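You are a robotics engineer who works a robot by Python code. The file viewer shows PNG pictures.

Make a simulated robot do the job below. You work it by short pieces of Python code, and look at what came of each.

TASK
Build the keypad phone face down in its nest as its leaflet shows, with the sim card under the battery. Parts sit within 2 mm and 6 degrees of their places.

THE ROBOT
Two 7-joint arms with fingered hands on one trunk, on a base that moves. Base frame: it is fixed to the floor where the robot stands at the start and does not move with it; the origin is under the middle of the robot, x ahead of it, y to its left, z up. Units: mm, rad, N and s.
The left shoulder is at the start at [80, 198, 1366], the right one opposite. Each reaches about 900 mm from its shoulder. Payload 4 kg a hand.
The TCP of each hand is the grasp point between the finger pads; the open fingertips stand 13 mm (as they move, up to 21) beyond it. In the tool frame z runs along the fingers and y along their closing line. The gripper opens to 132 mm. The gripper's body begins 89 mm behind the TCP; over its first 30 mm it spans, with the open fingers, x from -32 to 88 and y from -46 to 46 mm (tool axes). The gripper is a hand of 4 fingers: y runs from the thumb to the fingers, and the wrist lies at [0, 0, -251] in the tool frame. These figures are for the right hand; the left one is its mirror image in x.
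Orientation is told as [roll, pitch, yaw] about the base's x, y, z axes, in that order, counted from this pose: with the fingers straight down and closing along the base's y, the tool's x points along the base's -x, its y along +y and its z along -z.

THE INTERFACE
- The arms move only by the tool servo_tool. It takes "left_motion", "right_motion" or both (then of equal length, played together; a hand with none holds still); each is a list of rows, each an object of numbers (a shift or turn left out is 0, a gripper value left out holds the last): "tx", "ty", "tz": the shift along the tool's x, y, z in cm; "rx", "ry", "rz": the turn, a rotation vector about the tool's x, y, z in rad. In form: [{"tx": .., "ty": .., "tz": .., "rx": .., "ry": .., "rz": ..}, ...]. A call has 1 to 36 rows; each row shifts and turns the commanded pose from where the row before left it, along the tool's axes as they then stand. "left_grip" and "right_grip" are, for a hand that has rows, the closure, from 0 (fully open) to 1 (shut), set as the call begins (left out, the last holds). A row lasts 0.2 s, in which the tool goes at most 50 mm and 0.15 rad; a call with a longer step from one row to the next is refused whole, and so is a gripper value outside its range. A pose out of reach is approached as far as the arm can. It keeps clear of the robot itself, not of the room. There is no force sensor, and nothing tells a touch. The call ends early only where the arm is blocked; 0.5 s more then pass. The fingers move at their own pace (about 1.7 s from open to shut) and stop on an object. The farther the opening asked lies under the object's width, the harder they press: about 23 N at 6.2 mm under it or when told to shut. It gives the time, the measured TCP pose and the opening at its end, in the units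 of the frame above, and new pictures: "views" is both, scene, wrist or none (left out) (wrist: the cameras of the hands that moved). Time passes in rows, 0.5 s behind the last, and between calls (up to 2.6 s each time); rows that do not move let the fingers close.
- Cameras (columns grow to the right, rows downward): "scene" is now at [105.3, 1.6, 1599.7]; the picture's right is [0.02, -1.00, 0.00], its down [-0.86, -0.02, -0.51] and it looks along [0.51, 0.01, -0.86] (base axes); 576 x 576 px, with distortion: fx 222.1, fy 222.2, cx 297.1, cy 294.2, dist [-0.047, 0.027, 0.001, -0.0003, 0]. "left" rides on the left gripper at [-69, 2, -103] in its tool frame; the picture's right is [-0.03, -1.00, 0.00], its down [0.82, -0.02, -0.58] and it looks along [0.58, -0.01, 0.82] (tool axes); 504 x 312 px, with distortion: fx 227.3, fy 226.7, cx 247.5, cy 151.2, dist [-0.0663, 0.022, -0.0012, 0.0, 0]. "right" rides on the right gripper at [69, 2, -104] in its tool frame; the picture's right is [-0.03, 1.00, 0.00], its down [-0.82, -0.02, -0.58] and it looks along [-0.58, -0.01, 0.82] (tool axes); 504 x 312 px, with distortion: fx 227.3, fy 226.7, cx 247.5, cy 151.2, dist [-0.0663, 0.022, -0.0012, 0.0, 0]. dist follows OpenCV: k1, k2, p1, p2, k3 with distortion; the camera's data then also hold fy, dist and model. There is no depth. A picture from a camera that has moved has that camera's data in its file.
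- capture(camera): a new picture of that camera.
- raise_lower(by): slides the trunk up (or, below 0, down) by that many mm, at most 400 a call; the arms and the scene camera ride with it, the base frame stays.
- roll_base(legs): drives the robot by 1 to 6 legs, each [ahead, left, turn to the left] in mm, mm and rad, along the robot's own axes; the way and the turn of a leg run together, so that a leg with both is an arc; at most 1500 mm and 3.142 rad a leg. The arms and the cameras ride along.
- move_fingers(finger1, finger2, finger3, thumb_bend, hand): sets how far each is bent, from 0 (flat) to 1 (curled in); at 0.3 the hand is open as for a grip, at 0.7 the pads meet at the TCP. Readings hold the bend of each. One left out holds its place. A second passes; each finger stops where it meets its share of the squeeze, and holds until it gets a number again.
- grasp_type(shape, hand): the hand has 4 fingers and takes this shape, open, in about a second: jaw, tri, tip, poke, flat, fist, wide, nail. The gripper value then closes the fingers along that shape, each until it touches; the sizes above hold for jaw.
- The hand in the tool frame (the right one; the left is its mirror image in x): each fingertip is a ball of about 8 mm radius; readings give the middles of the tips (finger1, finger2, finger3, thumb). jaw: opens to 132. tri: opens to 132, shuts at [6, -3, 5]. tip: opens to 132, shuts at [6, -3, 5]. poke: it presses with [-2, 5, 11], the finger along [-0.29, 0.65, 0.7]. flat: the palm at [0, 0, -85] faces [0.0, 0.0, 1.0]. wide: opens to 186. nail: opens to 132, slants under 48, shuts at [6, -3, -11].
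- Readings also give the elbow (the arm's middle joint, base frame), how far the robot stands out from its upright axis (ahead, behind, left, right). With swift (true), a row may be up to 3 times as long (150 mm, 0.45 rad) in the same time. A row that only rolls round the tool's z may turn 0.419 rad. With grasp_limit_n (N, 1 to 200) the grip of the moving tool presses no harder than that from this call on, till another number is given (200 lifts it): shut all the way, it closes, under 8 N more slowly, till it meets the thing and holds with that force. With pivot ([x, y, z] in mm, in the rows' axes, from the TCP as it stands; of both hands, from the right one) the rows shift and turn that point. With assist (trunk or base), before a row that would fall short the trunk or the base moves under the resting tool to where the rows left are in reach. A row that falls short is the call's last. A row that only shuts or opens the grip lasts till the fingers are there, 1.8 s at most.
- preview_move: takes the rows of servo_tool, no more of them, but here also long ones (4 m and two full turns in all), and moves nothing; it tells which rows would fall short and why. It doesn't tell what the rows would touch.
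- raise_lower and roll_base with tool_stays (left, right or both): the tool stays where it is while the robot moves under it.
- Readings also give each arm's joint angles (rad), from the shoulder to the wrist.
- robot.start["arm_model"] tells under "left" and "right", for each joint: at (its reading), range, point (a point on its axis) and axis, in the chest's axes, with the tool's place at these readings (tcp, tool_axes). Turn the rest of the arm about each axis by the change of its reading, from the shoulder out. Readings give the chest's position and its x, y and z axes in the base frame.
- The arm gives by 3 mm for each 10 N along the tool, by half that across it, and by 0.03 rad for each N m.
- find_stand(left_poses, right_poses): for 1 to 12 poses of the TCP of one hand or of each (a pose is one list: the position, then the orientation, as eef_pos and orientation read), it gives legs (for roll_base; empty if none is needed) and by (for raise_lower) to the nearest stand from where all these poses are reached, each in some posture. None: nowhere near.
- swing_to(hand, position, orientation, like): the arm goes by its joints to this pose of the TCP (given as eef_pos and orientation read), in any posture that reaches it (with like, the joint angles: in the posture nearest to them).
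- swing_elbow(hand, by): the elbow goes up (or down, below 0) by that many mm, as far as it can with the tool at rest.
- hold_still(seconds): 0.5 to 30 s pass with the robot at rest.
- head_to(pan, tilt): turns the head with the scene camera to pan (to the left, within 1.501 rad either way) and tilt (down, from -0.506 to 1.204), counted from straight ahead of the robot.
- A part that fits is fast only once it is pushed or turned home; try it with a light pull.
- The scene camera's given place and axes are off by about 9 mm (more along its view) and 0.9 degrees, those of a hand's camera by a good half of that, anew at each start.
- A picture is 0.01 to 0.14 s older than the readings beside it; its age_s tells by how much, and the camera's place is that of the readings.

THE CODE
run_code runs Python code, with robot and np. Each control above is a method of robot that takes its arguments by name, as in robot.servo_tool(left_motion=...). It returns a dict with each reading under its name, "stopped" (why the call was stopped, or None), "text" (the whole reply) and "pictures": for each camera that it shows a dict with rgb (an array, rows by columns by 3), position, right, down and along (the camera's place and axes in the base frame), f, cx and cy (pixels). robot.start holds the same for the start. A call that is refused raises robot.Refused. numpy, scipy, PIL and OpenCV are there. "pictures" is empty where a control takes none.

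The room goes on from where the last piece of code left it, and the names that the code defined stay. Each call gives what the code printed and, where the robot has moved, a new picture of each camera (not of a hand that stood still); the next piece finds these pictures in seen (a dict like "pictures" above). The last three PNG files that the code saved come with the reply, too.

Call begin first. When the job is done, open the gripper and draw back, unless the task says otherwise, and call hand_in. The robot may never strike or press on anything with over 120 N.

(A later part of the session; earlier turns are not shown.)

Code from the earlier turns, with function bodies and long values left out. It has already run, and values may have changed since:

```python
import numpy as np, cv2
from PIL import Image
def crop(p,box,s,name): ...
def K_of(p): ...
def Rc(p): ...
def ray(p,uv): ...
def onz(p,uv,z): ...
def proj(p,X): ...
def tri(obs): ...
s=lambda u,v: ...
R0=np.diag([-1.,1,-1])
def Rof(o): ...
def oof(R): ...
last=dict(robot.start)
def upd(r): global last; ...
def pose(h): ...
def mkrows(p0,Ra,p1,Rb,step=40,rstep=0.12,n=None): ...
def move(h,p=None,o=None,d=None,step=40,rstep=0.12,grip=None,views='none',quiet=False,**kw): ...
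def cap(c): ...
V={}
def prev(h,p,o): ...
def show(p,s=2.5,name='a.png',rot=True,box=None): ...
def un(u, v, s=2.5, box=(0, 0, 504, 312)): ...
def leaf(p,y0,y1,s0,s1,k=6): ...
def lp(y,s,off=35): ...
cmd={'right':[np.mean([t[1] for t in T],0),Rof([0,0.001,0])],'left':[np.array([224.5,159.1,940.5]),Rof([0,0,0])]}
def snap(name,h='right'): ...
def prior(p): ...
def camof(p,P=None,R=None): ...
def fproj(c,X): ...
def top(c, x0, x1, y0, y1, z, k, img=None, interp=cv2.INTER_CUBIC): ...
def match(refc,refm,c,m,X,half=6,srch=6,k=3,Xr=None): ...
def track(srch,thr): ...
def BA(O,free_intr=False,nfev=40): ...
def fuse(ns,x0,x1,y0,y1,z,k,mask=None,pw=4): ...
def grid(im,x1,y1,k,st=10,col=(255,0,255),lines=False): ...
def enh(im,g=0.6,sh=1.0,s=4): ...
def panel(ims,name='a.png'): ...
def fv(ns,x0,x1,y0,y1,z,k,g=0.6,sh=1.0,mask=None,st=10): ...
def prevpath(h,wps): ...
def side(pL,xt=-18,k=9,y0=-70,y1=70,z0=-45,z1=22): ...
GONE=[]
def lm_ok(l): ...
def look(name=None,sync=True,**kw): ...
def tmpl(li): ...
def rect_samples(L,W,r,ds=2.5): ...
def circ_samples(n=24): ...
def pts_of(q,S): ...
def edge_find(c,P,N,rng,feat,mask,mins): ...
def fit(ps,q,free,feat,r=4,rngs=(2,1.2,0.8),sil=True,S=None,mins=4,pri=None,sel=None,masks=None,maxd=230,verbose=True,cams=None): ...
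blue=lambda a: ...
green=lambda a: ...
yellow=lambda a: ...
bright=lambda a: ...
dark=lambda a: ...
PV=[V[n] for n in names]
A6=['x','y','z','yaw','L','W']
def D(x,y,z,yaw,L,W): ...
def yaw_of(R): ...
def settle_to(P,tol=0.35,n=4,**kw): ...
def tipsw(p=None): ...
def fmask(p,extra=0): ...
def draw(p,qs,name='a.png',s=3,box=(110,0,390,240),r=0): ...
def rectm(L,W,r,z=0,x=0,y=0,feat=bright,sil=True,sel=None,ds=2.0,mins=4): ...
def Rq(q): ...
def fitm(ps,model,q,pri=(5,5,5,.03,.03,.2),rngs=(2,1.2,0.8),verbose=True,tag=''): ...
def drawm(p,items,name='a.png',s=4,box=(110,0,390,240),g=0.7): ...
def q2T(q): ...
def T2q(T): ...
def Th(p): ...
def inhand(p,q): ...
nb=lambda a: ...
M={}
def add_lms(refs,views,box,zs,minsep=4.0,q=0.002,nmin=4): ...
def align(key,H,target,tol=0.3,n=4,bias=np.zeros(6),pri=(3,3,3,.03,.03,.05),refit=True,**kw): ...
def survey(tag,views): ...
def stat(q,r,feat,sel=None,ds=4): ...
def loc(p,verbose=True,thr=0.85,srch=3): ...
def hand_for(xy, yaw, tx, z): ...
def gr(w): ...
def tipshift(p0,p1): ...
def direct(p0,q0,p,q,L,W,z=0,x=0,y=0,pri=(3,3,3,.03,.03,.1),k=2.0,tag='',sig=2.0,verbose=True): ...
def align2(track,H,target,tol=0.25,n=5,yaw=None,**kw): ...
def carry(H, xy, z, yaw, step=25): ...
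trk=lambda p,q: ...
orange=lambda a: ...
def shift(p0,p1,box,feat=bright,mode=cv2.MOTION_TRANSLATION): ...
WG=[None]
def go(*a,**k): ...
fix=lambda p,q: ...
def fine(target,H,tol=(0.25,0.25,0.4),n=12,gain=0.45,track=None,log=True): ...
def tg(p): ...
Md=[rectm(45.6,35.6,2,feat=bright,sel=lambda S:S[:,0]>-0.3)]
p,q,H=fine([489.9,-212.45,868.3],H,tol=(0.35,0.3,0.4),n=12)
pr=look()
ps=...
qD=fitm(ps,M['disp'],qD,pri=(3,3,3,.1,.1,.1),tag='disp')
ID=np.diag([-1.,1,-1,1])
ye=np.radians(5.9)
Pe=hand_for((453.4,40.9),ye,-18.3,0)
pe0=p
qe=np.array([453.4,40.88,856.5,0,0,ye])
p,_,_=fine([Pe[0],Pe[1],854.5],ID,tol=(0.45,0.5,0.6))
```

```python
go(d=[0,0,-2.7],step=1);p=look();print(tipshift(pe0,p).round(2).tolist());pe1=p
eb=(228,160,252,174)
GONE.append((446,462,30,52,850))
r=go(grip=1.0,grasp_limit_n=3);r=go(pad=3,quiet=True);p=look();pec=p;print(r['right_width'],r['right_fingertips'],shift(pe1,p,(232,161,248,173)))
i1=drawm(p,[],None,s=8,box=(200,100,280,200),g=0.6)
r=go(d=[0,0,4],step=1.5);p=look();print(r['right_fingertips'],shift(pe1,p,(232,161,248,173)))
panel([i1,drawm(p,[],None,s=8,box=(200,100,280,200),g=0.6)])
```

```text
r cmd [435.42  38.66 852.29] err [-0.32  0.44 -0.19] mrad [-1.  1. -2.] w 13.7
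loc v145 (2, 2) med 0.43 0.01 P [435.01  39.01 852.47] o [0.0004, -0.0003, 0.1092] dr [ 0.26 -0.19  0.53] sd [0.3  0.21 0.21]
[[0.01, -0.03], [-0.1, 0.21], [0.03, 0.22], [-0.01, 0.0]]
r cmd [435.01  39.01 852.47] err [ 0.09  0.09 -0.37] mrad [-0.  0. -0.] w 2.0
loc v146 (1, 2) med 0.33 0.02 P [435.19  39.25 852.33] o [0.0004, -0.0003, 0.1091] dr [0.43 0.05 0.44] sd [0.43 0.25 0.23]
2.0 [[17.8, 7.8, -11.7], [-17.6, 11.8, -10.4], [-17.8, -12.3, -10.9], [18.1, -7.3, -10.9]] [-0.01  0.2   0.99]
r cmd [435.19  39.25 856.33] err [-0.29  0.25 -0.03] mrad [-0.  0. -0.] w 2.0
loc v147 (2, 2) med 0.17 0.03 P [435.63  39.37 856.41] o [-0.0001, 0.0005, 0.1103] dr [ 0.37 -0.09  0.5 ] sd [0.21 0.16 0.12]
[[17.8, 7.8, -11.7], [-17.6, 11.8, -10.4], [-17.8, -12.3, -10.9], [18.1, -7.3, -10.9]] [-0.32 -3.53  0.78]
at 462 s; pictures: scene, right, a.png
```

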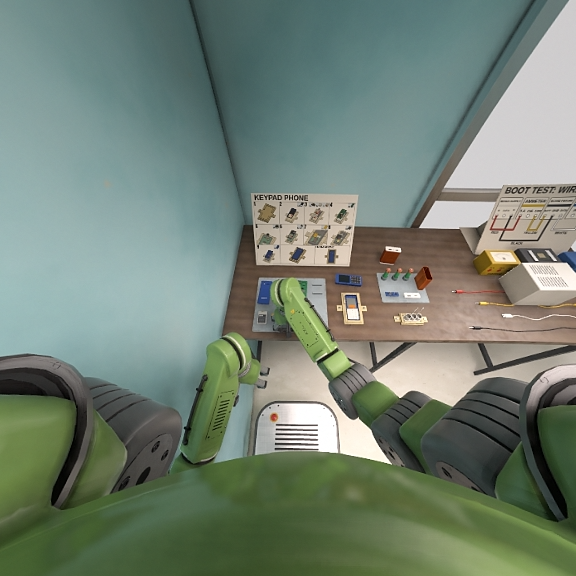

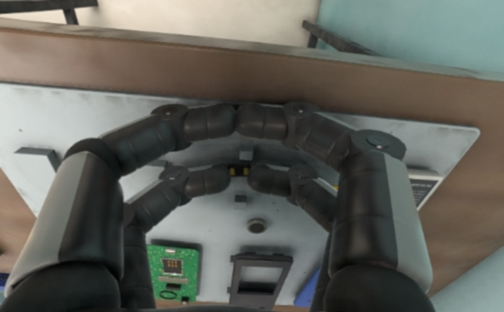

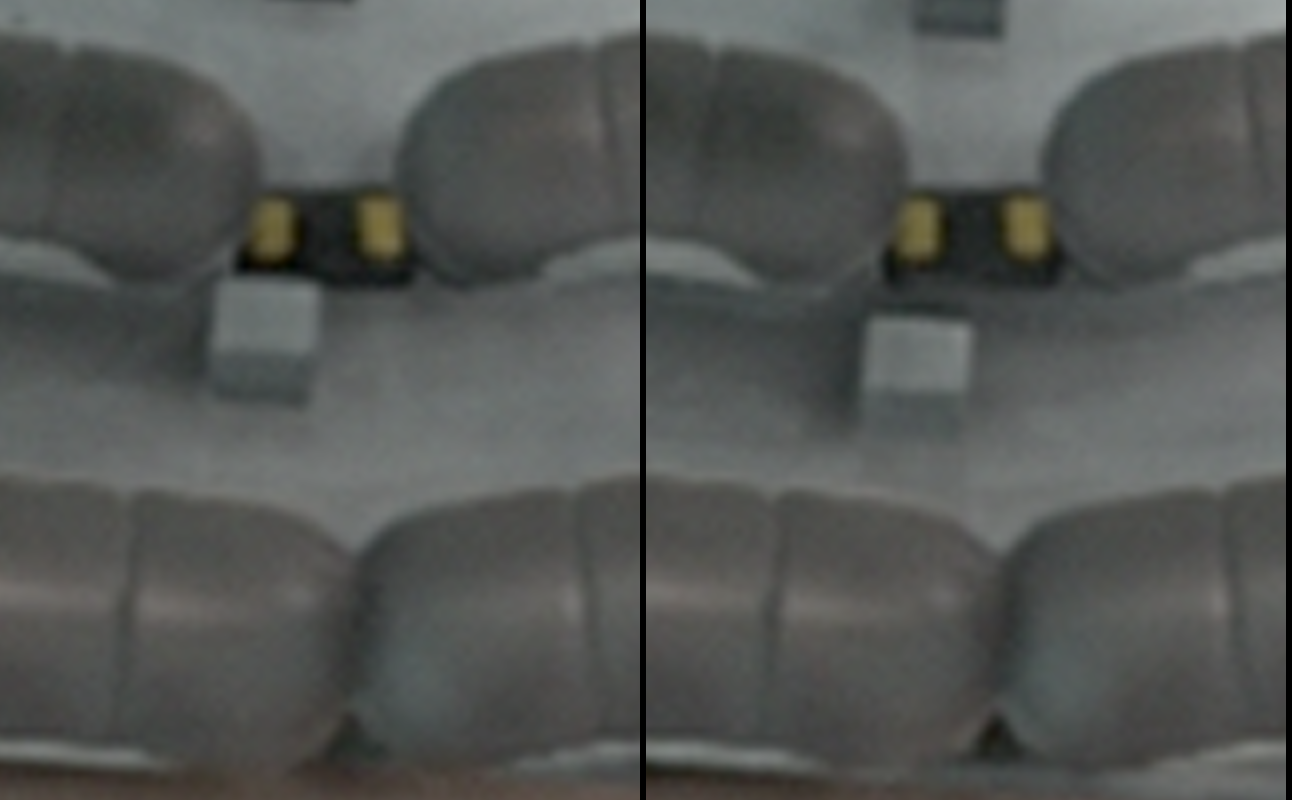

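```python
M['pads']=[rectm(6,3.2,0.9,y=s*4.0,feat=yellow,sil=False,ds=1.0,mins=3) for s in(-1,1)]
qs_=fitm(PV,M['pads'],qe,pri=(3,3,3,.001,.001,.1),rngs=(1.2,0.8),tag='survey pads')
a=fitm([pe1],M['pads'],qs_,pri=(3,3,.01,.001,.001,.1),rngs=(1.2,0.8),tag='pre');print(inhand(pe1,a)[:3,3])
b=fitm([pe1],M['ear'],qe,pri=(3,3,.01,.001,.001,.1),rngs=(1.2,0.8),tag='pre outline');print(inhand(pe1,b)[:3,3])
a2=fitm([pec],M['pads'],qs_,pri=(3,3,.01,.001,.001,.1),rngs=(1.2,0.8),tag='closed');Hp=inhand(pec,a2);print(Hp[:3,3])
a3=fitm([p],M['pads'],T2q(Th(p)@Hp),pri=(3,3,.01,.001,.001,.1),rngs=(1.2,0.8),tag='lifted');print(inhand(p,a3)[:3,3])
def farw(): t=np.array(last['right_fingertips']);return t[1,1]-t[2,1]-16
go(d=[0,0,18],step=3);print(farw())
go([550.6,-212.35,876],[0,0,0.006],step=12,rstep=0.04);p=look();print(farw())
a3=fitm([p],M['pads'],T2q(Th(p)@Hp),pri=(3,3,.01,.001,.001,.1),rngs=(1.2,0.8),tag='at nest');print(inhand(p,a3)[:3,3])
drawm(p,[(M['pads'],a3),(Md,qD)],s=6,box=(170,70,310,230),g=0.6)
```

```text
survey pads [453.77  40.31 857.24   0.01   0.     5.68] sd [0.03 0.02 0.05 0.06 0.06 0.4 ] n 273 med 0.31
pre [452.86  40.53 857.24   0.01   0.    11.07] sd [0.08 0.08 0.01 0.06 0.06 0.95] n 12 med 0.19
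[-17.91  -0.43  -4.76]
pre outline [453.07  40.85 856.5   -0.    -0.     5.97] sd [0.32 2.98 0.01 0.06 0.06 1.01] n 8 med 0.03
[-18.15  -0.14  -4.02]
closed no edges
[-18.59  -0.97  -4.9 ]
lifted no edges
[-18.59  -0.97  -4.9 ]
r cmd [435.63  39.37 874.41] err [-0.43  0.03 -0.21] mrad [ 0. -1. -1.] w 2.0
8.100000000000001
r cmd [ 550.6  -212.35  876.  ] err [-1.   -0.25 -0.9 ] mrad [ 2. -5.  0.] w 2.0
loc v148 (41, 44) med 0.26 0.03 P [ 549.1  -213.39  875.85] o [0.0013, -0.0046, 0.0052] dr [ 0.14 -1.16  0.31] sd [0.05 0.04 0.06]
8.100000000000001
at nest no edges
[-18.59  -0.97  -4.9 ]
at 470 s; pictures: scene, right, a.png
```

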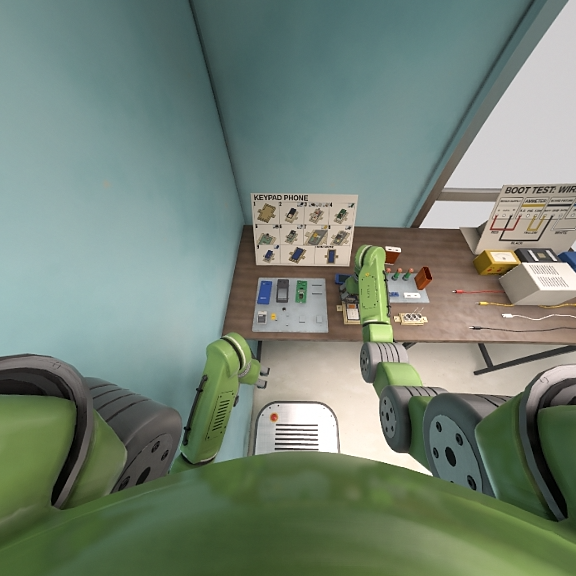

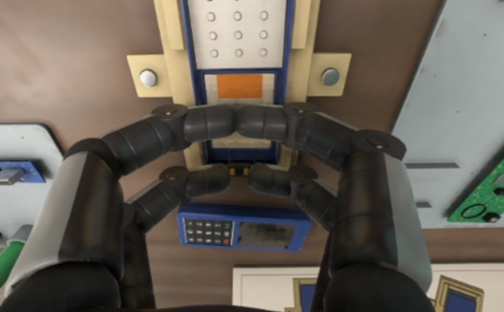

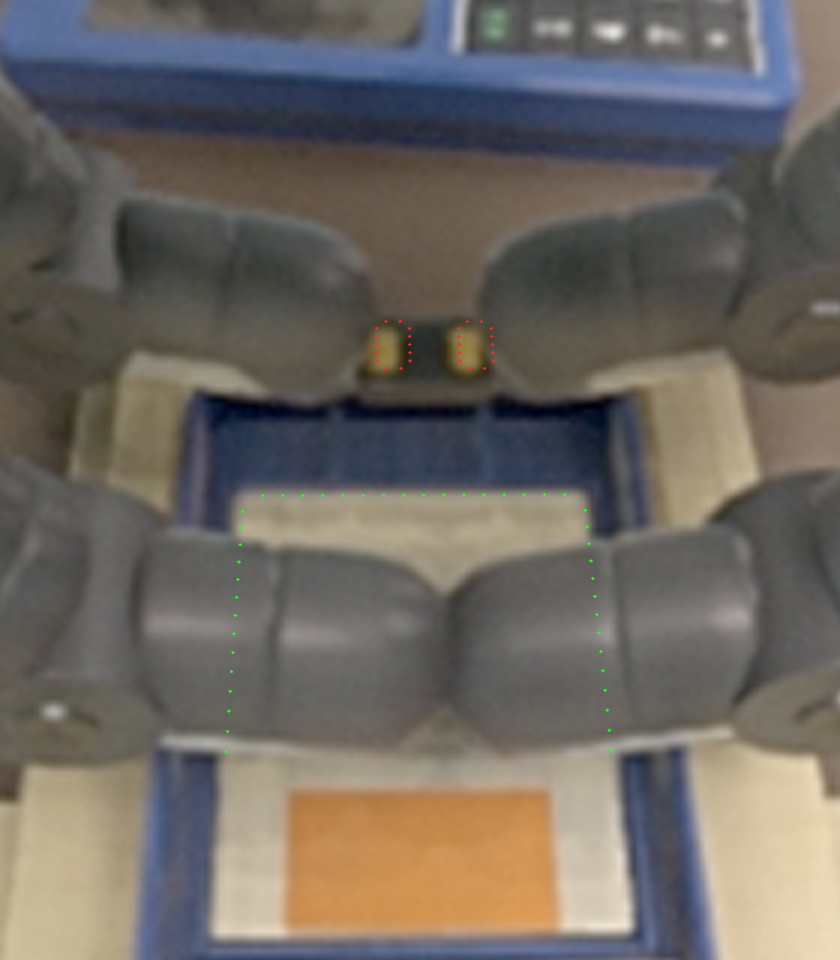

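```python
def padc(p,box=(224,162,256,178),zt=-4.1):
    a=p['rgb'][box[1]:box[3],box[0]:box[2]].astype(float);w=np.clip((a[...,0]+a[...,1])/2-a[...,2]-0.45*((a[...,0]+a[...,1])/2-a[...,2]).max(),0,None)
    v,u=np.mgrid[box[1]:box[3],box[0]:box[2]];c=camof(p,np.zeros(3),np.eye(3));um=(u*w).sum()/w.sum();out=[]
    for s in (u<240,u>=240): out.append(onz(c,((u*w*s).sum()/(w*s).sum(),(v*w*s).sum()/(w*s).sum()),zt))
    return np.mean(out,0),np.degrees(np.arctan2(out[1][0]-out[0][0],out[1][1]-out[0][1])),np.linalg.norm(out[1]-out[0])
for pp in (pe1,pec,V['v147'],p): print(pp['name'],padc(pp))
pp=[V[n] for n in('dp1','kp1','dp2','dp3','kp0')]
Image.fromarray(fv([x['name'] for x in pp],555,582,-232,-192,862.3,25,0.45,1.5,st=5)).save('a.png')
```

```text
v145 (array([-18.46,  -0.14,  -4.1 ]), np.float64(-1.6645665922927608), np.float64(8.09551142012785))
v146 (array([-18.51,  -0.12,  -4.1 ]), np.float64(1.217691640957346), np.float64(7.926446017423906))
v147 (array([-18.54,  -0.13,  -4.1 ]), np.float64(1.2647009525866557), np.float64(7.8983498169166415))
v148 (array([-18.38,  -0.08,  -4.1 ]), np.float64(1.2679097512605895), np.float64(8.080160140567648))
at 470 s; pictures: a.png
```

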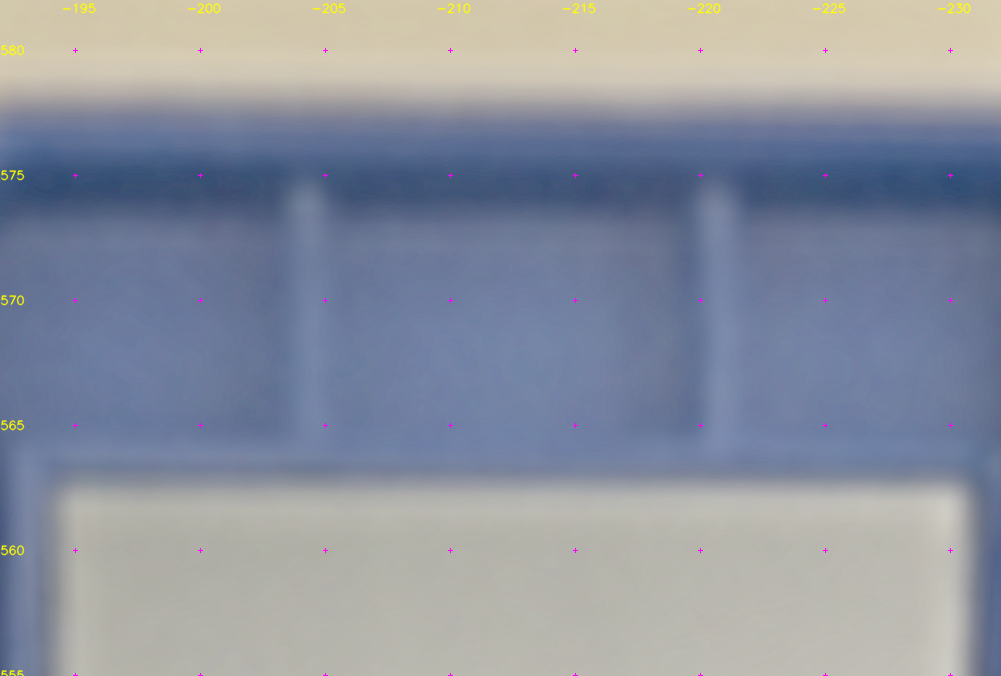

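```python
H=np.eye(4);H[:3,:3]=R0;H[:3,3]=[-18.2,-0.1,-4.05];pn=p
p,q,H=fine([569.1,-212.5,871],H,tol=(0.6,0.6,0.8),n=4);print(padc(p),tipshift(pn,p).round(2).tolist())
p,q,H=fine([569.1,-212.5,868],H,tol=(0.4,0.4,0.6),n=6);print(padc(p),tipshift(pn,p).round(2).tolist())
p,q,H=fine([569.1,-212.5,866.6],H,tol=(0.3,0.3,0.45),n=10);print(padc(p),tipshift(pn,p).round(2).tolist())
fitm([p],[rectm(45.6,35.6,2,feat=bright)],qD,pri=(3,3,.01,.001,.001,.01),tag='disp now')
drawm(p,[(M['ear'],q)],s=6,box=(170,70,310,230),g=0.6)
```

```text
0 err [ 1.81  0.9  -8.99]  2.0
1 err [ 0.79 -0.12 -1.58] cmd [ 1.54  0.4  -7.64] got [ 1.02  1.01 -7.41] 2.0
2 err [-0.42  0.07 -0.39] cmd [ 0.36  0.   -1.34] got [ 1.21 -0.18 -1.19] 2.0
part [ 569.52 -212.57  871.39] [ 0.13 -0.16  0.25] hand [ 551.33 -212.54  867.29] nlm (39, 42)
(array([-18.44,  -0.08,  -4.1 ]), np.float64(1.068473956737869), np.float64(8.0826974586541)) [[-0.02, -0.05], [-0.18, 0.14], [-0.4, -0.03], [0.01, -0.04]]
0 err [-0.42  0.07 -3.39]  2.0
1 err [-0.34  0.13 -0.66] cmd [-0.19  0.   -2.89] got [-0.08 -0.06 -2.74] 2.0
2 err [-0.13  0.2  -0.24] cmd [-0.15  0.   -0.3 ] got [-0.21 -0.07 -0.41] 2.0
part [ 569.23 -212.7   868.24] [ 0.11 -0.17  0.25] hand [ 551.04 -212.67  864.14] nlm (33, 42)
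(array([-18.41,  -0.11,  -4.1 ]), np.float64(1.057280235339212), np.float64(8.070170270842931)) [[0.01, -0.09], [-0.1, 0.04], [-0.48, -0.04], [0.01, -0.04]]
0 err [-0.13  0.2  -1.64]  2.0
1 err [-0.    0.26 -0.48] cmd [ 0.    0.09 -1.4 ] got [-0.12 -0.07 -1.17] 2.0
2 err [ 0.01  0.26 -0.47] cmd [ 0.    0.12 -0.21] got [-0.01  0.   -0.  ] 2.0
3 err [-0.01  0.25 -0.47] cmd [ 0.    0.12 -0.21] got [ 0.01  0.01 -0.  ] 2.0
4 err [ 0.09 -0.68  0.18] cmd [ 0.    0.11 -0.21] got [-0.1   0.93 -0.65] 2.0
5 err [ 0.1  -0.65  0.17] cmd [ 0.  -0.3  0. ] got [-0.01 -0.02  0.01] 2.0
6 err [ 0.15  0.42 -0.11] cmd [ 0.   -0.29  0.  ] got [-0.05 -1.08  0.28] 2.0
7 err [ 0.14  0.42 -0.12] cmd [0.   0.19 0.  ] got [ 0.01 -0.    0.01] 2.0
8 err [ 0.13  0.42 -0.12] cmd [0.   0.19 0.  ] got [ 0.  0. -0.] 2.0
9 err [ 0.14  0.42 -0.11] cmd [0.   0.19 0.  ] got [-0.01  0.   -0.01] 2.0
part [ 568.96 -212.92  866.71] [ 0.12 -0.16  0.23] hand [ 550.77 -212.88  862.61] nlm (32, 39)
(array([-18.38,  -0.11,  -4.1 ]), np.float64(0.23792869148090476), np.float64(8.114017458472068)) [[-0.0, -0.04], [-0.17, 0.11], [-0.45, -0.09], [0.01, -0.01]]
disp now [ 539.06 -212.61  863.65   -0.34    0.29   -0.47] sd [0.05 0.05 0.01 0.06 0.06 0.13] n 27 med 0.10
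at 482 s; pictures: scene, right, a.png
```

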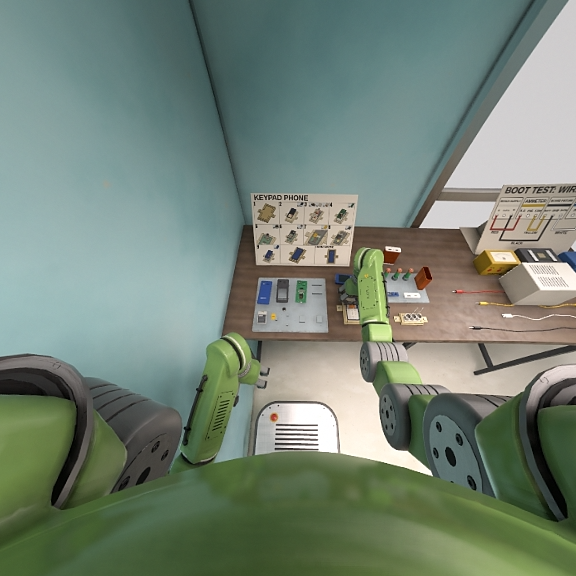

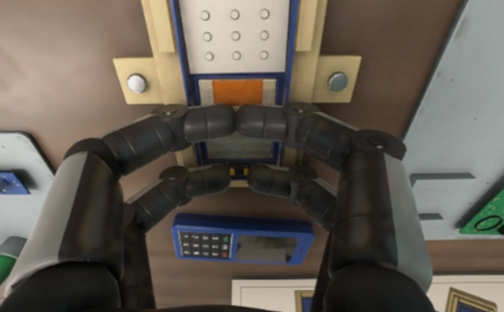

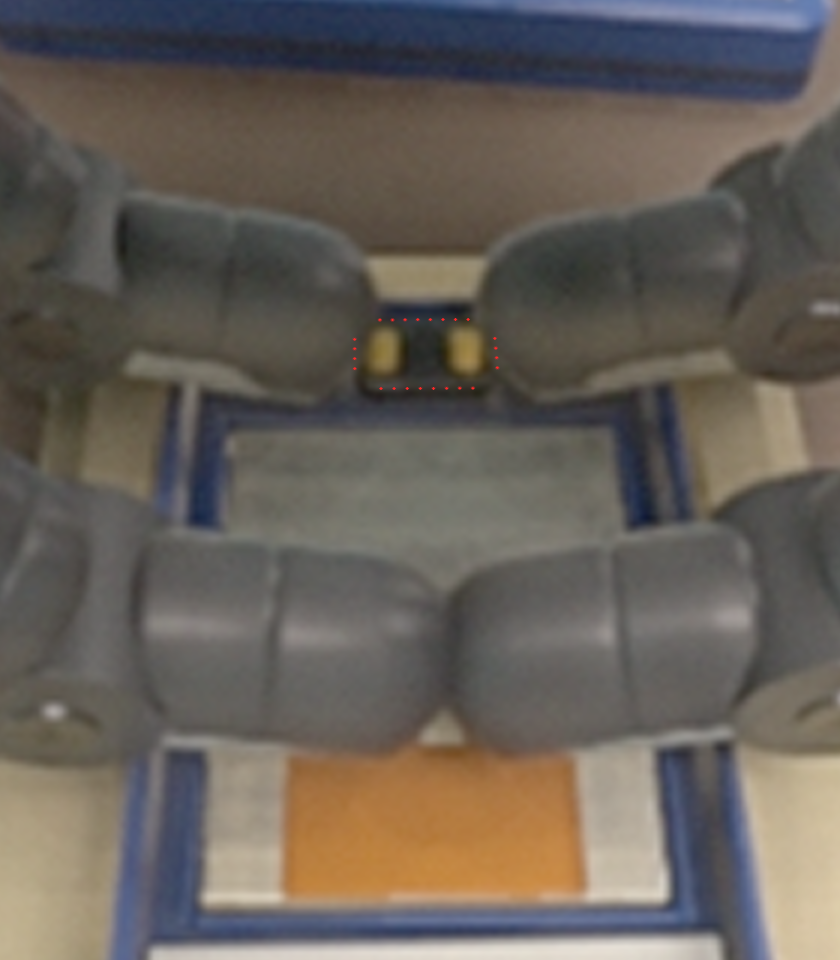

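```python
go(grip=gr(12));go(pad=2,quiet=True);pr=look()
go(d=[0,0,28],step=6);upd(robot.grasp_type(shape='wide',hand='right'))
ps=survey('ea',[([600,-213,890],[0,0.1,0]),([560,-213,890],[0,0.1,0]),([590,-170,890],[0,0.1,0]),([590,-245,890],[0,0.1,0])])
qE=fitm(ps,[rectm(8.78,13.76,2.5,feat=dark,ds=1.2,sil=False,mins=2)],[569.1,-212.6,862.4,0,0,0],pri=(3,3,3,.1,.1,.1),rngs=(1.5,1,0.8),tag='ear')
panel([fv([x['name'] for x in ps],555,582,-228,-197,z,22,0.5,1.2,st=5) for z in (862.4,864.4)]);drawm(pr,[],name='b.png',s=6,box=(170,70,310,230),g=0.6)
```

```text
r cmd [ 550.77 -212.88  862.61] err [0.33 1.18 0.39] mrad [-0. -0.  1.] w 12.6
loc v165 (32, 35) med 0.35 0.06 P [ 550.74 -212.88  862.63] o [0.0019, -0.0029, 0.0042] dr [-0.31 -0.33 -0.22] sd [0.06 0.04 0.06]
r cmd [ 550.74 -212.88  890.63] err [-0.74  1.38 -0.93] mrad [ 0. -0.  1.] w 12.8
loc ea0 (25, 44) med 0.21 0.04 P [ 600.22 -211.97  889.78] o [0.0011, 0.1022, -0.0043] dr [-0.19 -0.45  0.82] sd [0.08 0.05 0.13]
loc ea1 (51, 94) med 0.35 0.05 P [ 561.22 -212.72  889.83] o [0.0013, 0.1021, -0.0044] dr [ 0.76 -0.6   0.01] sd [0.04 0.04 0.07]
loc ea2 (35, 52) med 0.30 0.05 P [ 590.78 -168.91  889.3 ] o [0.0006, 0.1026, -0.0048] dr [-0.77 -1.14  0.43] sd [0.05 0.06 0.08]
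loc ea3 (33, 64) med 0.35 0.05 P [ 590.65 -245.46  889.08] o [0.0019, 0.1014, -0.0047] dr [ 0.35 -0.31 -0.11] sd [0.06 0.05 0.09]
ear [ 568.33 -211.82  864.37  -10.45  -10.06   -0.31] sd [0.05 0.04 0.18 1.22 2.89 0.71] n 72 med 0.09
at 494 s; pictures: scene, right, a.png, b.png
```

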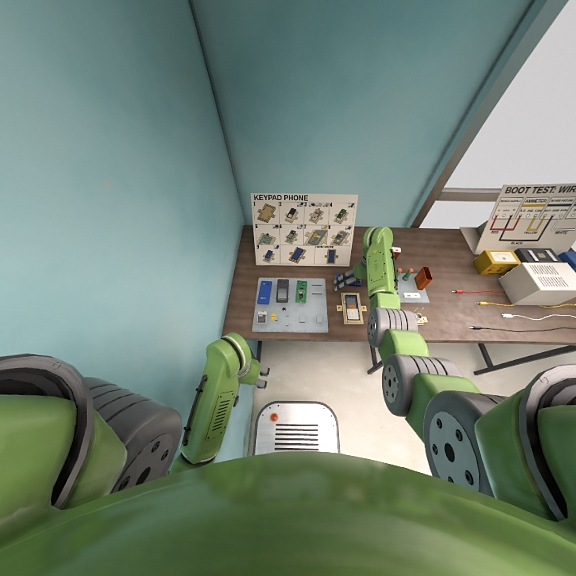

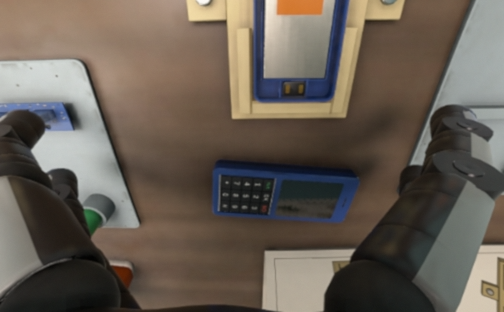

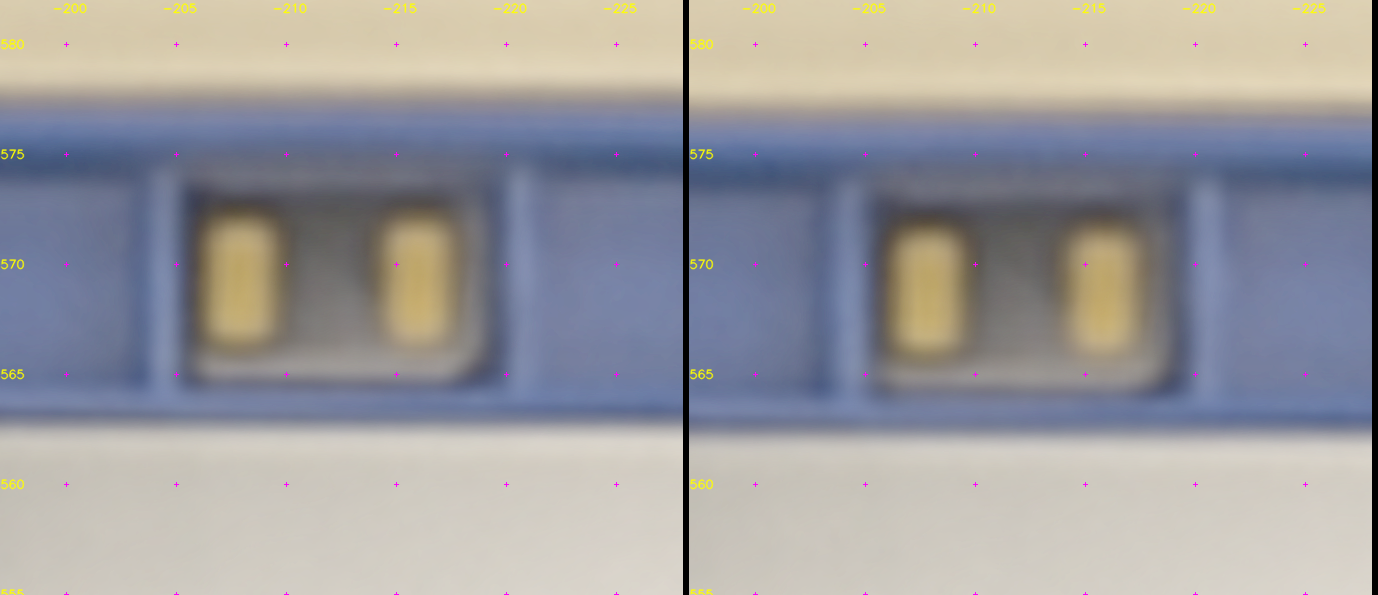

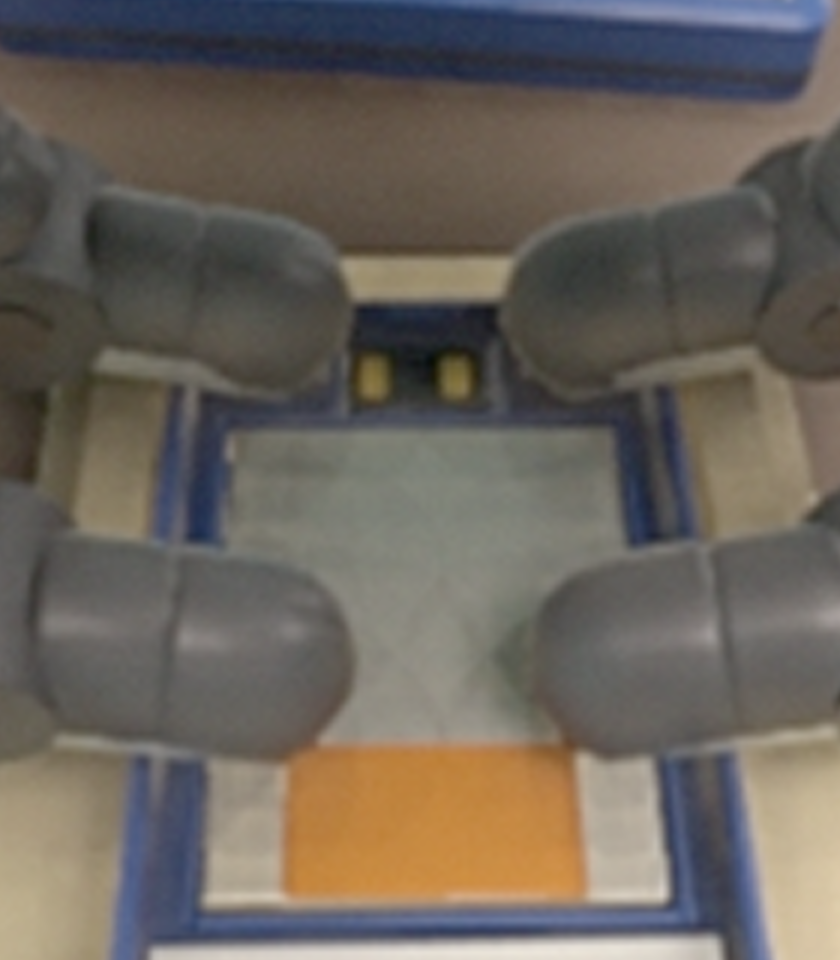

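```python
def blob(p,X,rad,feat):
    c=camof(p);X=np.array(X,float)
    for it in range(3):
        im=top(c,X[0]-rad[0],X[0]+rad[0],X[1]-rad[1],X[1]+rad[1],X[2],8).astype(np.float32);f=feat(im);w=np.clip(f-(0.5*f.max()+0.5*np.percentile(f,20)),0,None)
        i,j=np.mgrid[:w.shape[0],:w.shape[1]];X=np.array([X[0]+rad[0]-(i*w).sum()/w.sum()/8,X[1]+rad[1]-(j*w).sum()/w.sum()/8,X[2]])
    return fproj(c,X)
gold=lambda a:(a[...,0]+a[...,1])/2-a[...,2]
for y in(-207.9,-215.9): print(tri([(camof(p),blob(p,[569.1,y,862.6],(4.5,3),gold)) for p in ps+[pr]]))
for xy in((453.0,44.9),(453.8,36.9)): print('on mat',tri([(camof(V[n]),blob(V[n],[*xy,856.6],(4.5,3),gold)) for n in('c0','d0','d1','d7','d8','e0','k2','k3')])[0])
```

```text
(array([ 568.86, -207.9 ,  862.91]), [array([ 0.1, -0.2]), array([ 0.1, -0. ]), array([ 0.2, -0.1]), array([-0.1,  0.1]), array([-0.2,  0.2])])
(array([ 568.89, -215.98,  862.77]), [array([ 0. , -0.1]), array([-0.1, -0. ]), array([0.1, 0. ]), array([-0.2, -0. ]), array([0.2, 0.2])])
on mat [453.18  44.93 856.62]
on mat [453.92  36.94 856.88]
at 494 s; pictures: none, as the robot has not moved
```

```python
qb=np.array([591.59,-9.77,862.35,0,0,np.radians(-3.72)])
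fit(PV,D(591.59,-9.77,862.35,-3.72,107.4,43.5),A6,dark,5)
go([590,-80,905],[0,0,-0.03]);upd(robot.grasp_type(shape='nail',hand='right'))
go([591.6,-9.8,885],[0,0,qb[5]],grip=gr(41.5),grasp_limit_n=200);go(pad=2,quiet=True);p=look()
go([591.6,-9.8,868],step=8);p,_,_=fine([591.6,-9.8,868],ID,tol=(0.7,0.5,1))
go([591.6,-9.8,857.8],step=3);p,_,_=fine([591.6,-9.8,857.7],ID,tol=(0.7,0.45,0.3));pb1=p
trb=lambda p,q,ref='c8',**k:direct(V[ref],qb,p,q,100,40,tag='board',**k)
q=trb(p,qb);print(inhand(p,q)[:3,3],last['right_fingertips'])
M['board']=[rectm(107.4,43.5,5,feat=green)];drawm(p,[(M['board'],qb)])
```

```text
x=591.66(0.02) y=-9.76(0.01) z=861.78(0.03) yaw°=-3.71(0.02) L=108.00(0.05) W=43.97(0.04) n 637 med 0.11
r cmd [590. -80. 905.] err [ 0.4  0.8 -1.1] mrad [1. 5. 1.] w 185.1
r cmd [591.6  -9.8 885. ] err [ 0.1  1.5 -0.4] mrad [-5.  0. -4.] w 50.1
loc v170 (31, 5) med 0.26 0.07 P [592.47  -9.12 884.69] o [-0.0046, 0.0004, -0.0683] dr [ 0.66 -0.6  -0.19] sd [0.07 0.05 0.14]
r cmd [591.6  -9.8 868. ] err [-0.1 -0.3 -0.4] mrad [-0. -0. -1.] w 42.0
0 err [-0.22  0.86  0.32]  42.0
1 err [-0.26  0.29  0.14] cmd [0.   0.39 0.  ] got [0.03 0.57 0.18] 42.0
part [591.86 -10.09 867.86] [-0.32  0.   -3.93] hand [591.86 -10.09 867.86] nlm (25, 4)
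r cmd [591.6  -9.8 857.8] err [-0.7  1.1  0.1] mrad [ 1. -0. -0.] w 42.0
0 err [ 0.12 -0.58 -0.47]  42.0
1 err [ 0.02 -0.47 -0.48] cmd [ 0.   -0.26 -0.21] got [ 0.1  -0.11  0.01] 42.0
2 err [0.94 0.02 0.44] cmd [ 0.   -0.21 -0.22] got [-0.92 -0.49 -0.92] 42.0
3 err [-0.09  0.45  0.18] cmd [0.42 0.   0.2 ] got [ 1.03 -0.43  0.26] 42.0
part [591.69 -10.25 857.52] [-0.29  0.02 -3.94] hand [591.69 -10.25 857.52] nlm (27, 3)
board [591.65  -9.81 862.76   1.71  -0.18  -3.7 ] ncc 0.891 sd [0.06 0.02 0.1  0.18 0.09 0.04]
[ 0.07  0.41 -5.24] [[18.1, 28.8, -10.9], [-17.9, 29.4, -10.7], [-17.5, -28.4, -11.0], [18.0, -28.7, -11.2]]
at 508 s; pictures: scene, right, a.png
```

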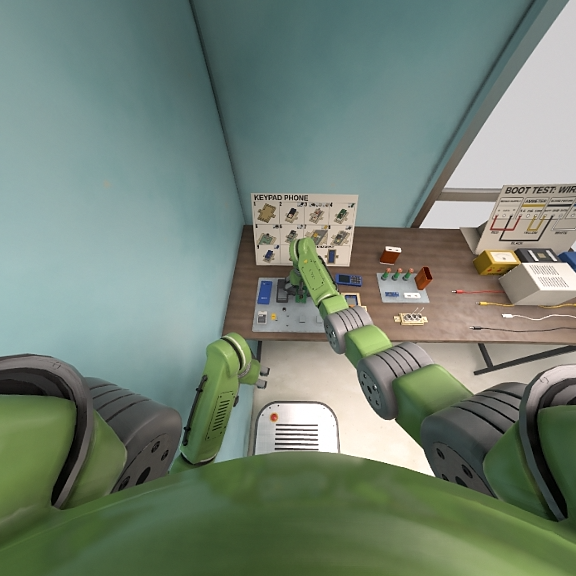

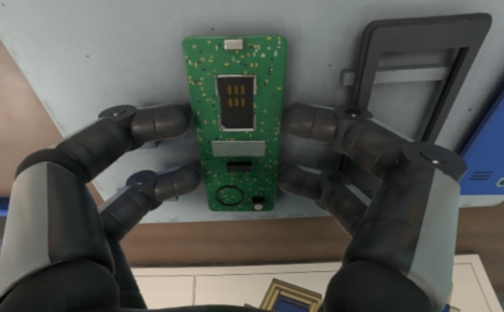

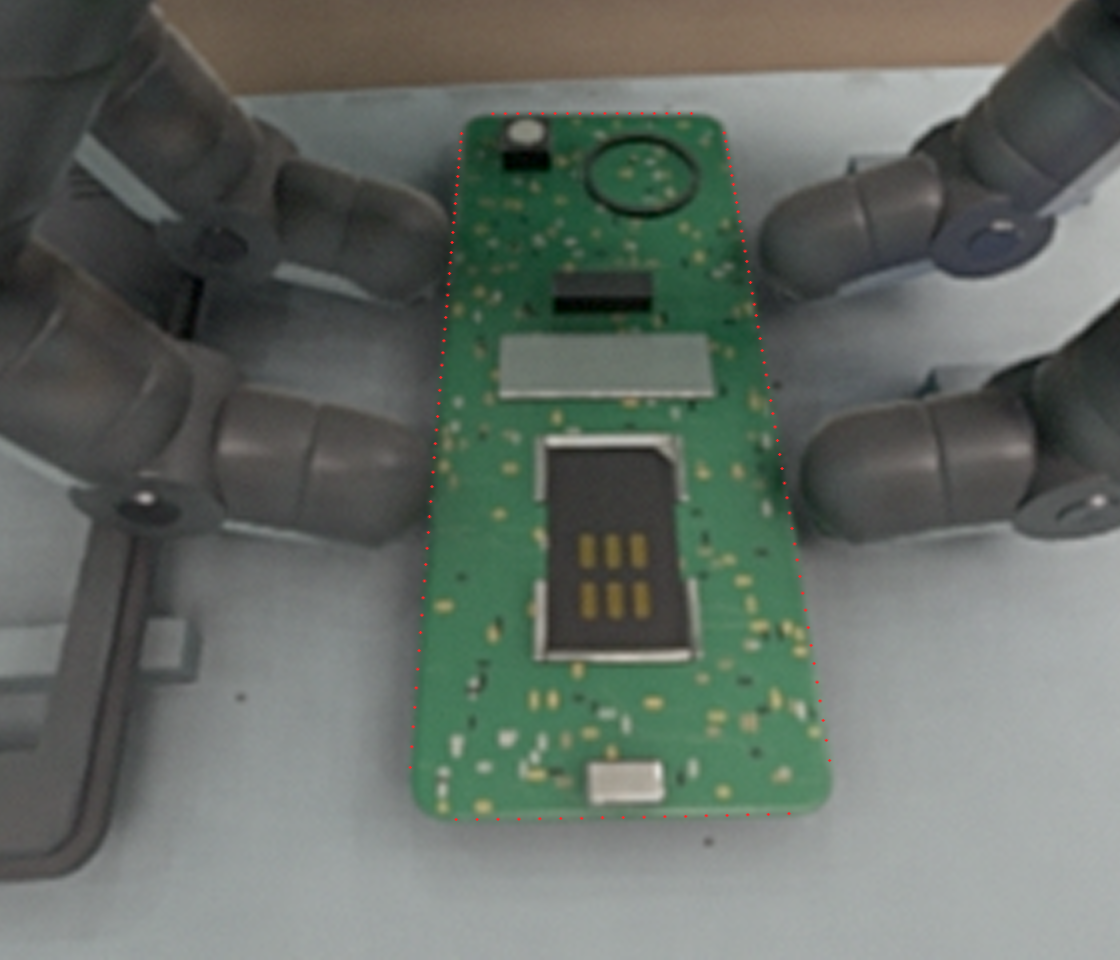

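```python
qb=np.array([591.64,-9.77,862.2,0,0,np.radians(-3.72)])
GONE.append((532,652,-40,20,856))
trb=lambda p,q,**k:direct(pb1,qb,p,q,100,40,tag='board',**k)
r=go(grip=1.0,grasp_limit_n=3);r=go(pad=3,quiet=True);p=look();q=trb(p,qb);H=inhand(p,q);print(H[:3,3],r['right_width'],r['right_fingertips'])
r=go(d=[0,0,4],step=2);p=look();q=trb(p,T2q(Th(p)@H));H=inhand(p,q);print(H[:3,3])
for i in range(2):
    r=upd(robot.hold_still(seconds=2));p=look(verbose=False);q=trb(p,q);H=inhand(p,q);print(H[:3,3],r['right_width'])
```

```text
r cmd [591.69 -10.25 857.52] err [-1.09  0.55 -0.52] mrad [ 2. -1. -0.] w 35.5
loc v177 (1, 3) med 0.06 0.05 P [591.67 -10.33 858.21] o [-0.0044, 0.0001, -0.0674] dr [ 0.25 -0.12  0.28] sd [0.22 0.16 0.13]
board [591.82 -10.07 861.9   -0.06  -0.2   -3.83] ncc 0.973 sd [0.06 0.02 0.1  0.19 0.1  0.04]
[-0.12  0.26 -3.69] 35.3 [[17.9, 26.2, -10.3], [-18.8, 26.7, -11.1], [-18.3, -25.5, -11.6], [18.9, -27.4, -10.7]]
r cmd [591.67 -10.33 862.21] err [-0.67  0.53 -0.91] mrad [-1. -0. -2.] w 35.4
loc v178 (1, 4) med 0.18 0.05 P [591.23 -10.43 861.65] o [-0.0051, 0.0, -0.068] dr [ 0.26 -1.02 -0.29] sd [0.22 0.16 0.13]
board [591.39 -10.11 865.17  -0.08  -0.18  -3.86] ncc 0.977 sd [0.06 0.02 0.1  0.19 0.1  0.04]
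[-0.14  0.31 -3.52]
board [591.33 -10.1  865.28  -0.09  -0.17  -3.86] ncc 0.978 sd [0.06 0.02 0.1  0.19 0.1  0.04]
[-0.14  0.31 -3.53] 35.4
board [591.34 -10.11 865.3   -0.09  -0.17  -3.86] ncc 0.977 sd [0.06 0.02 0.11 0.19 0.1  0.04]
[-0.14  0.31 -3.53] 35.4
at 516 s; pictures: scene, right
```

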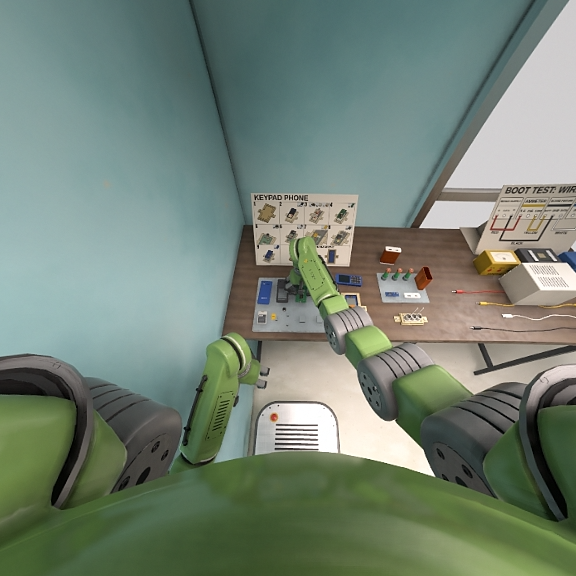

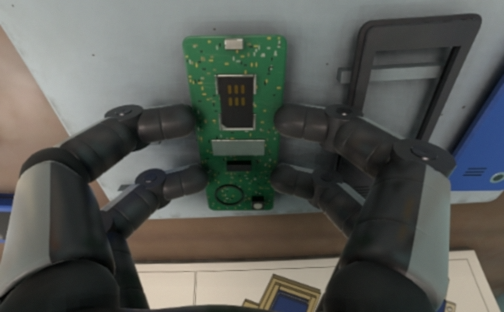

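```python
WG[0]=35.4
go(d=[0,0,13],step=2.5)
P,R=cmd['right'];Rt=Rof([0,0,0.001-(q[5]-yaw_of(R))]);Pt=np.array([519.8,-212.42,878.5])-Rt@H[:3,3]
go(Pt,Rt,step=10,rstep=0.04);p=look();q=trb(p,T2q(Th(p)@H));H=inhand(p,q);print(H[:3,3])
p,q,H=fine([519.8,-212.42,872],H,tol=(0.6,0.6,0.8),n=4,track=trb)
drawm(p,[(M['board'],q),(M['shell'][:1],np.array([519.8,-212.42,866.4,0,0,0.001]))])
```

```text
r cmd [591.19 -10.42 874.77] err [ 0.61  0.42 -0.47] mrad [ 0.  0. -1.] w 34.9
r cmd [ 519.66 -212.73  874.97] err [ 0.24  1.73 -1.37] mrad [6. 3. 3.] w 0.0
Traceback (most recent call last):
  File "code75", line 5, in <module>
    go(Pt,Rt,step=10,rstep=0.04);p=look();q=trb(p,T2q(Th(p)@H));H=inhand(p,q);print(H[:3,3])
    ~~^^^^^^^^^^^^^^^^^^^^^^^^^^
  File "code51", line 7, in go
    w=WG[0];WG[0]=None;raise RuntimeError('opening changed from %s to %s'%(w,r['right_width']))
                       ^^^^^^^^^^^^^^^^^^^^^^^^^^^^^^^^^^^^^^^^^^^^^^^^^^^^^^^^^^^^^^^^^^^^^^^^
RuntimeError: opening changed from 35.4 to 0.0
at 523 s; pictures: scene, right
```

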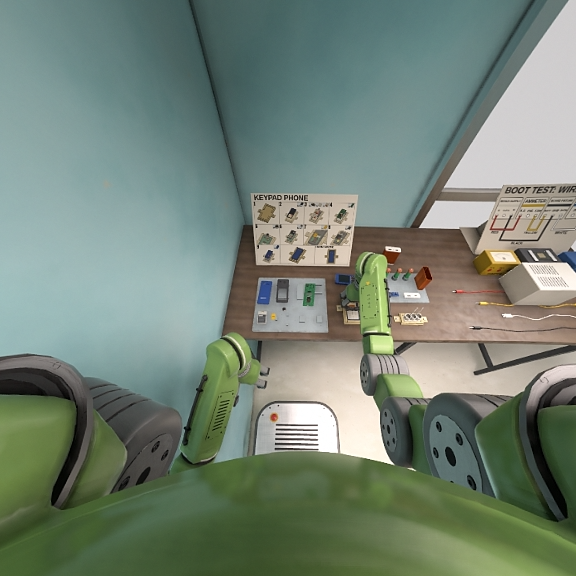

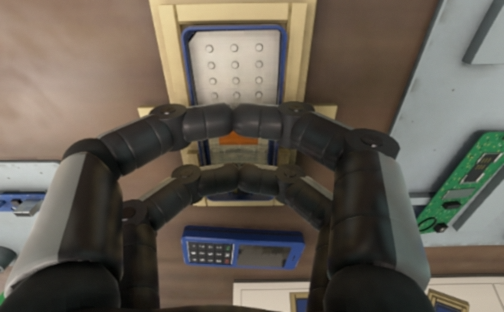

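```python
cmd['right']=list(pose('right'));go(d=[0,0,22],step=8);upd(robot.grasp_type(shape='wide',hand='right'))
GONE.append((520,660,-110,30,856))
ps=survey('bd',[([560,-110,900],[0,0.1,0]),([560,-45,900],[0,0.1,0]),([620,-45,900],[0,0.1,0]),([590,20,900],[0,0.1,0]),([590,-50,900],[0,0.1,1.57]),([590,-40,900],[0,0.1,-1.57])])
show(V['bd1'],name='a.png');show(V['bd4'],name='b.png');show(V['bd5'],name='c.png')
```

```text
r cmd [ 519.9 -211.   895.6] err [ 0.2 -0.7 -0.1] mrad [ 1. -1. -1.] w 0.0
loc bd0 (31, 71) med 0.36 0.07 P [ 560.49 -110.66  899.95] o [-0.0036, 0.1017, 0.0008] dr [-0.79  0.21  0.62] sd [0.08 0.07 0.13]
loc bd1 (21, 35) med 0.73 0.04 P [560.91 -45.7  899.06] o [-0.004, 0.1017, 0.0004] dr [-0.57 -0.2   0.08] sd [0.07 0.09 0.11]
loc bd2 (8, 16) med 0.47 0.05 P [622.12 -45.53 900.04] o [-0.0038, 0.1014, 0.0006] dr [0.53 0.06 0.1 ] sd [0.09 0.12 0.14]
loc bd3 (10, 15) med 0.22 0.06 P [590.99  19.47 900.73] o [-0.0046, 0.1019, 0.0007] dr [-0.04 -0.47  0.15] sd [0.11 0.1  0.09]
loc bd4 (1, 22) med 0.22 0.05 P [589.05 -51.35 900.15] o [0.0011, 0.1018, 1.5682] dr [-0.18 -0.48 -0.13] sd [0.28 0.08 0.29]
loc bd5 (8, 15) med 0.20 0.12 P [590.62 -40.83 901.57] o [-0.0001, 0.0993, -1.5725] dr [ 0.24  0.28 -0.28] sd [0.19 0.24 0.28]
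at 543 s; pictures: scene, right, a.png, b.png, c.png
```

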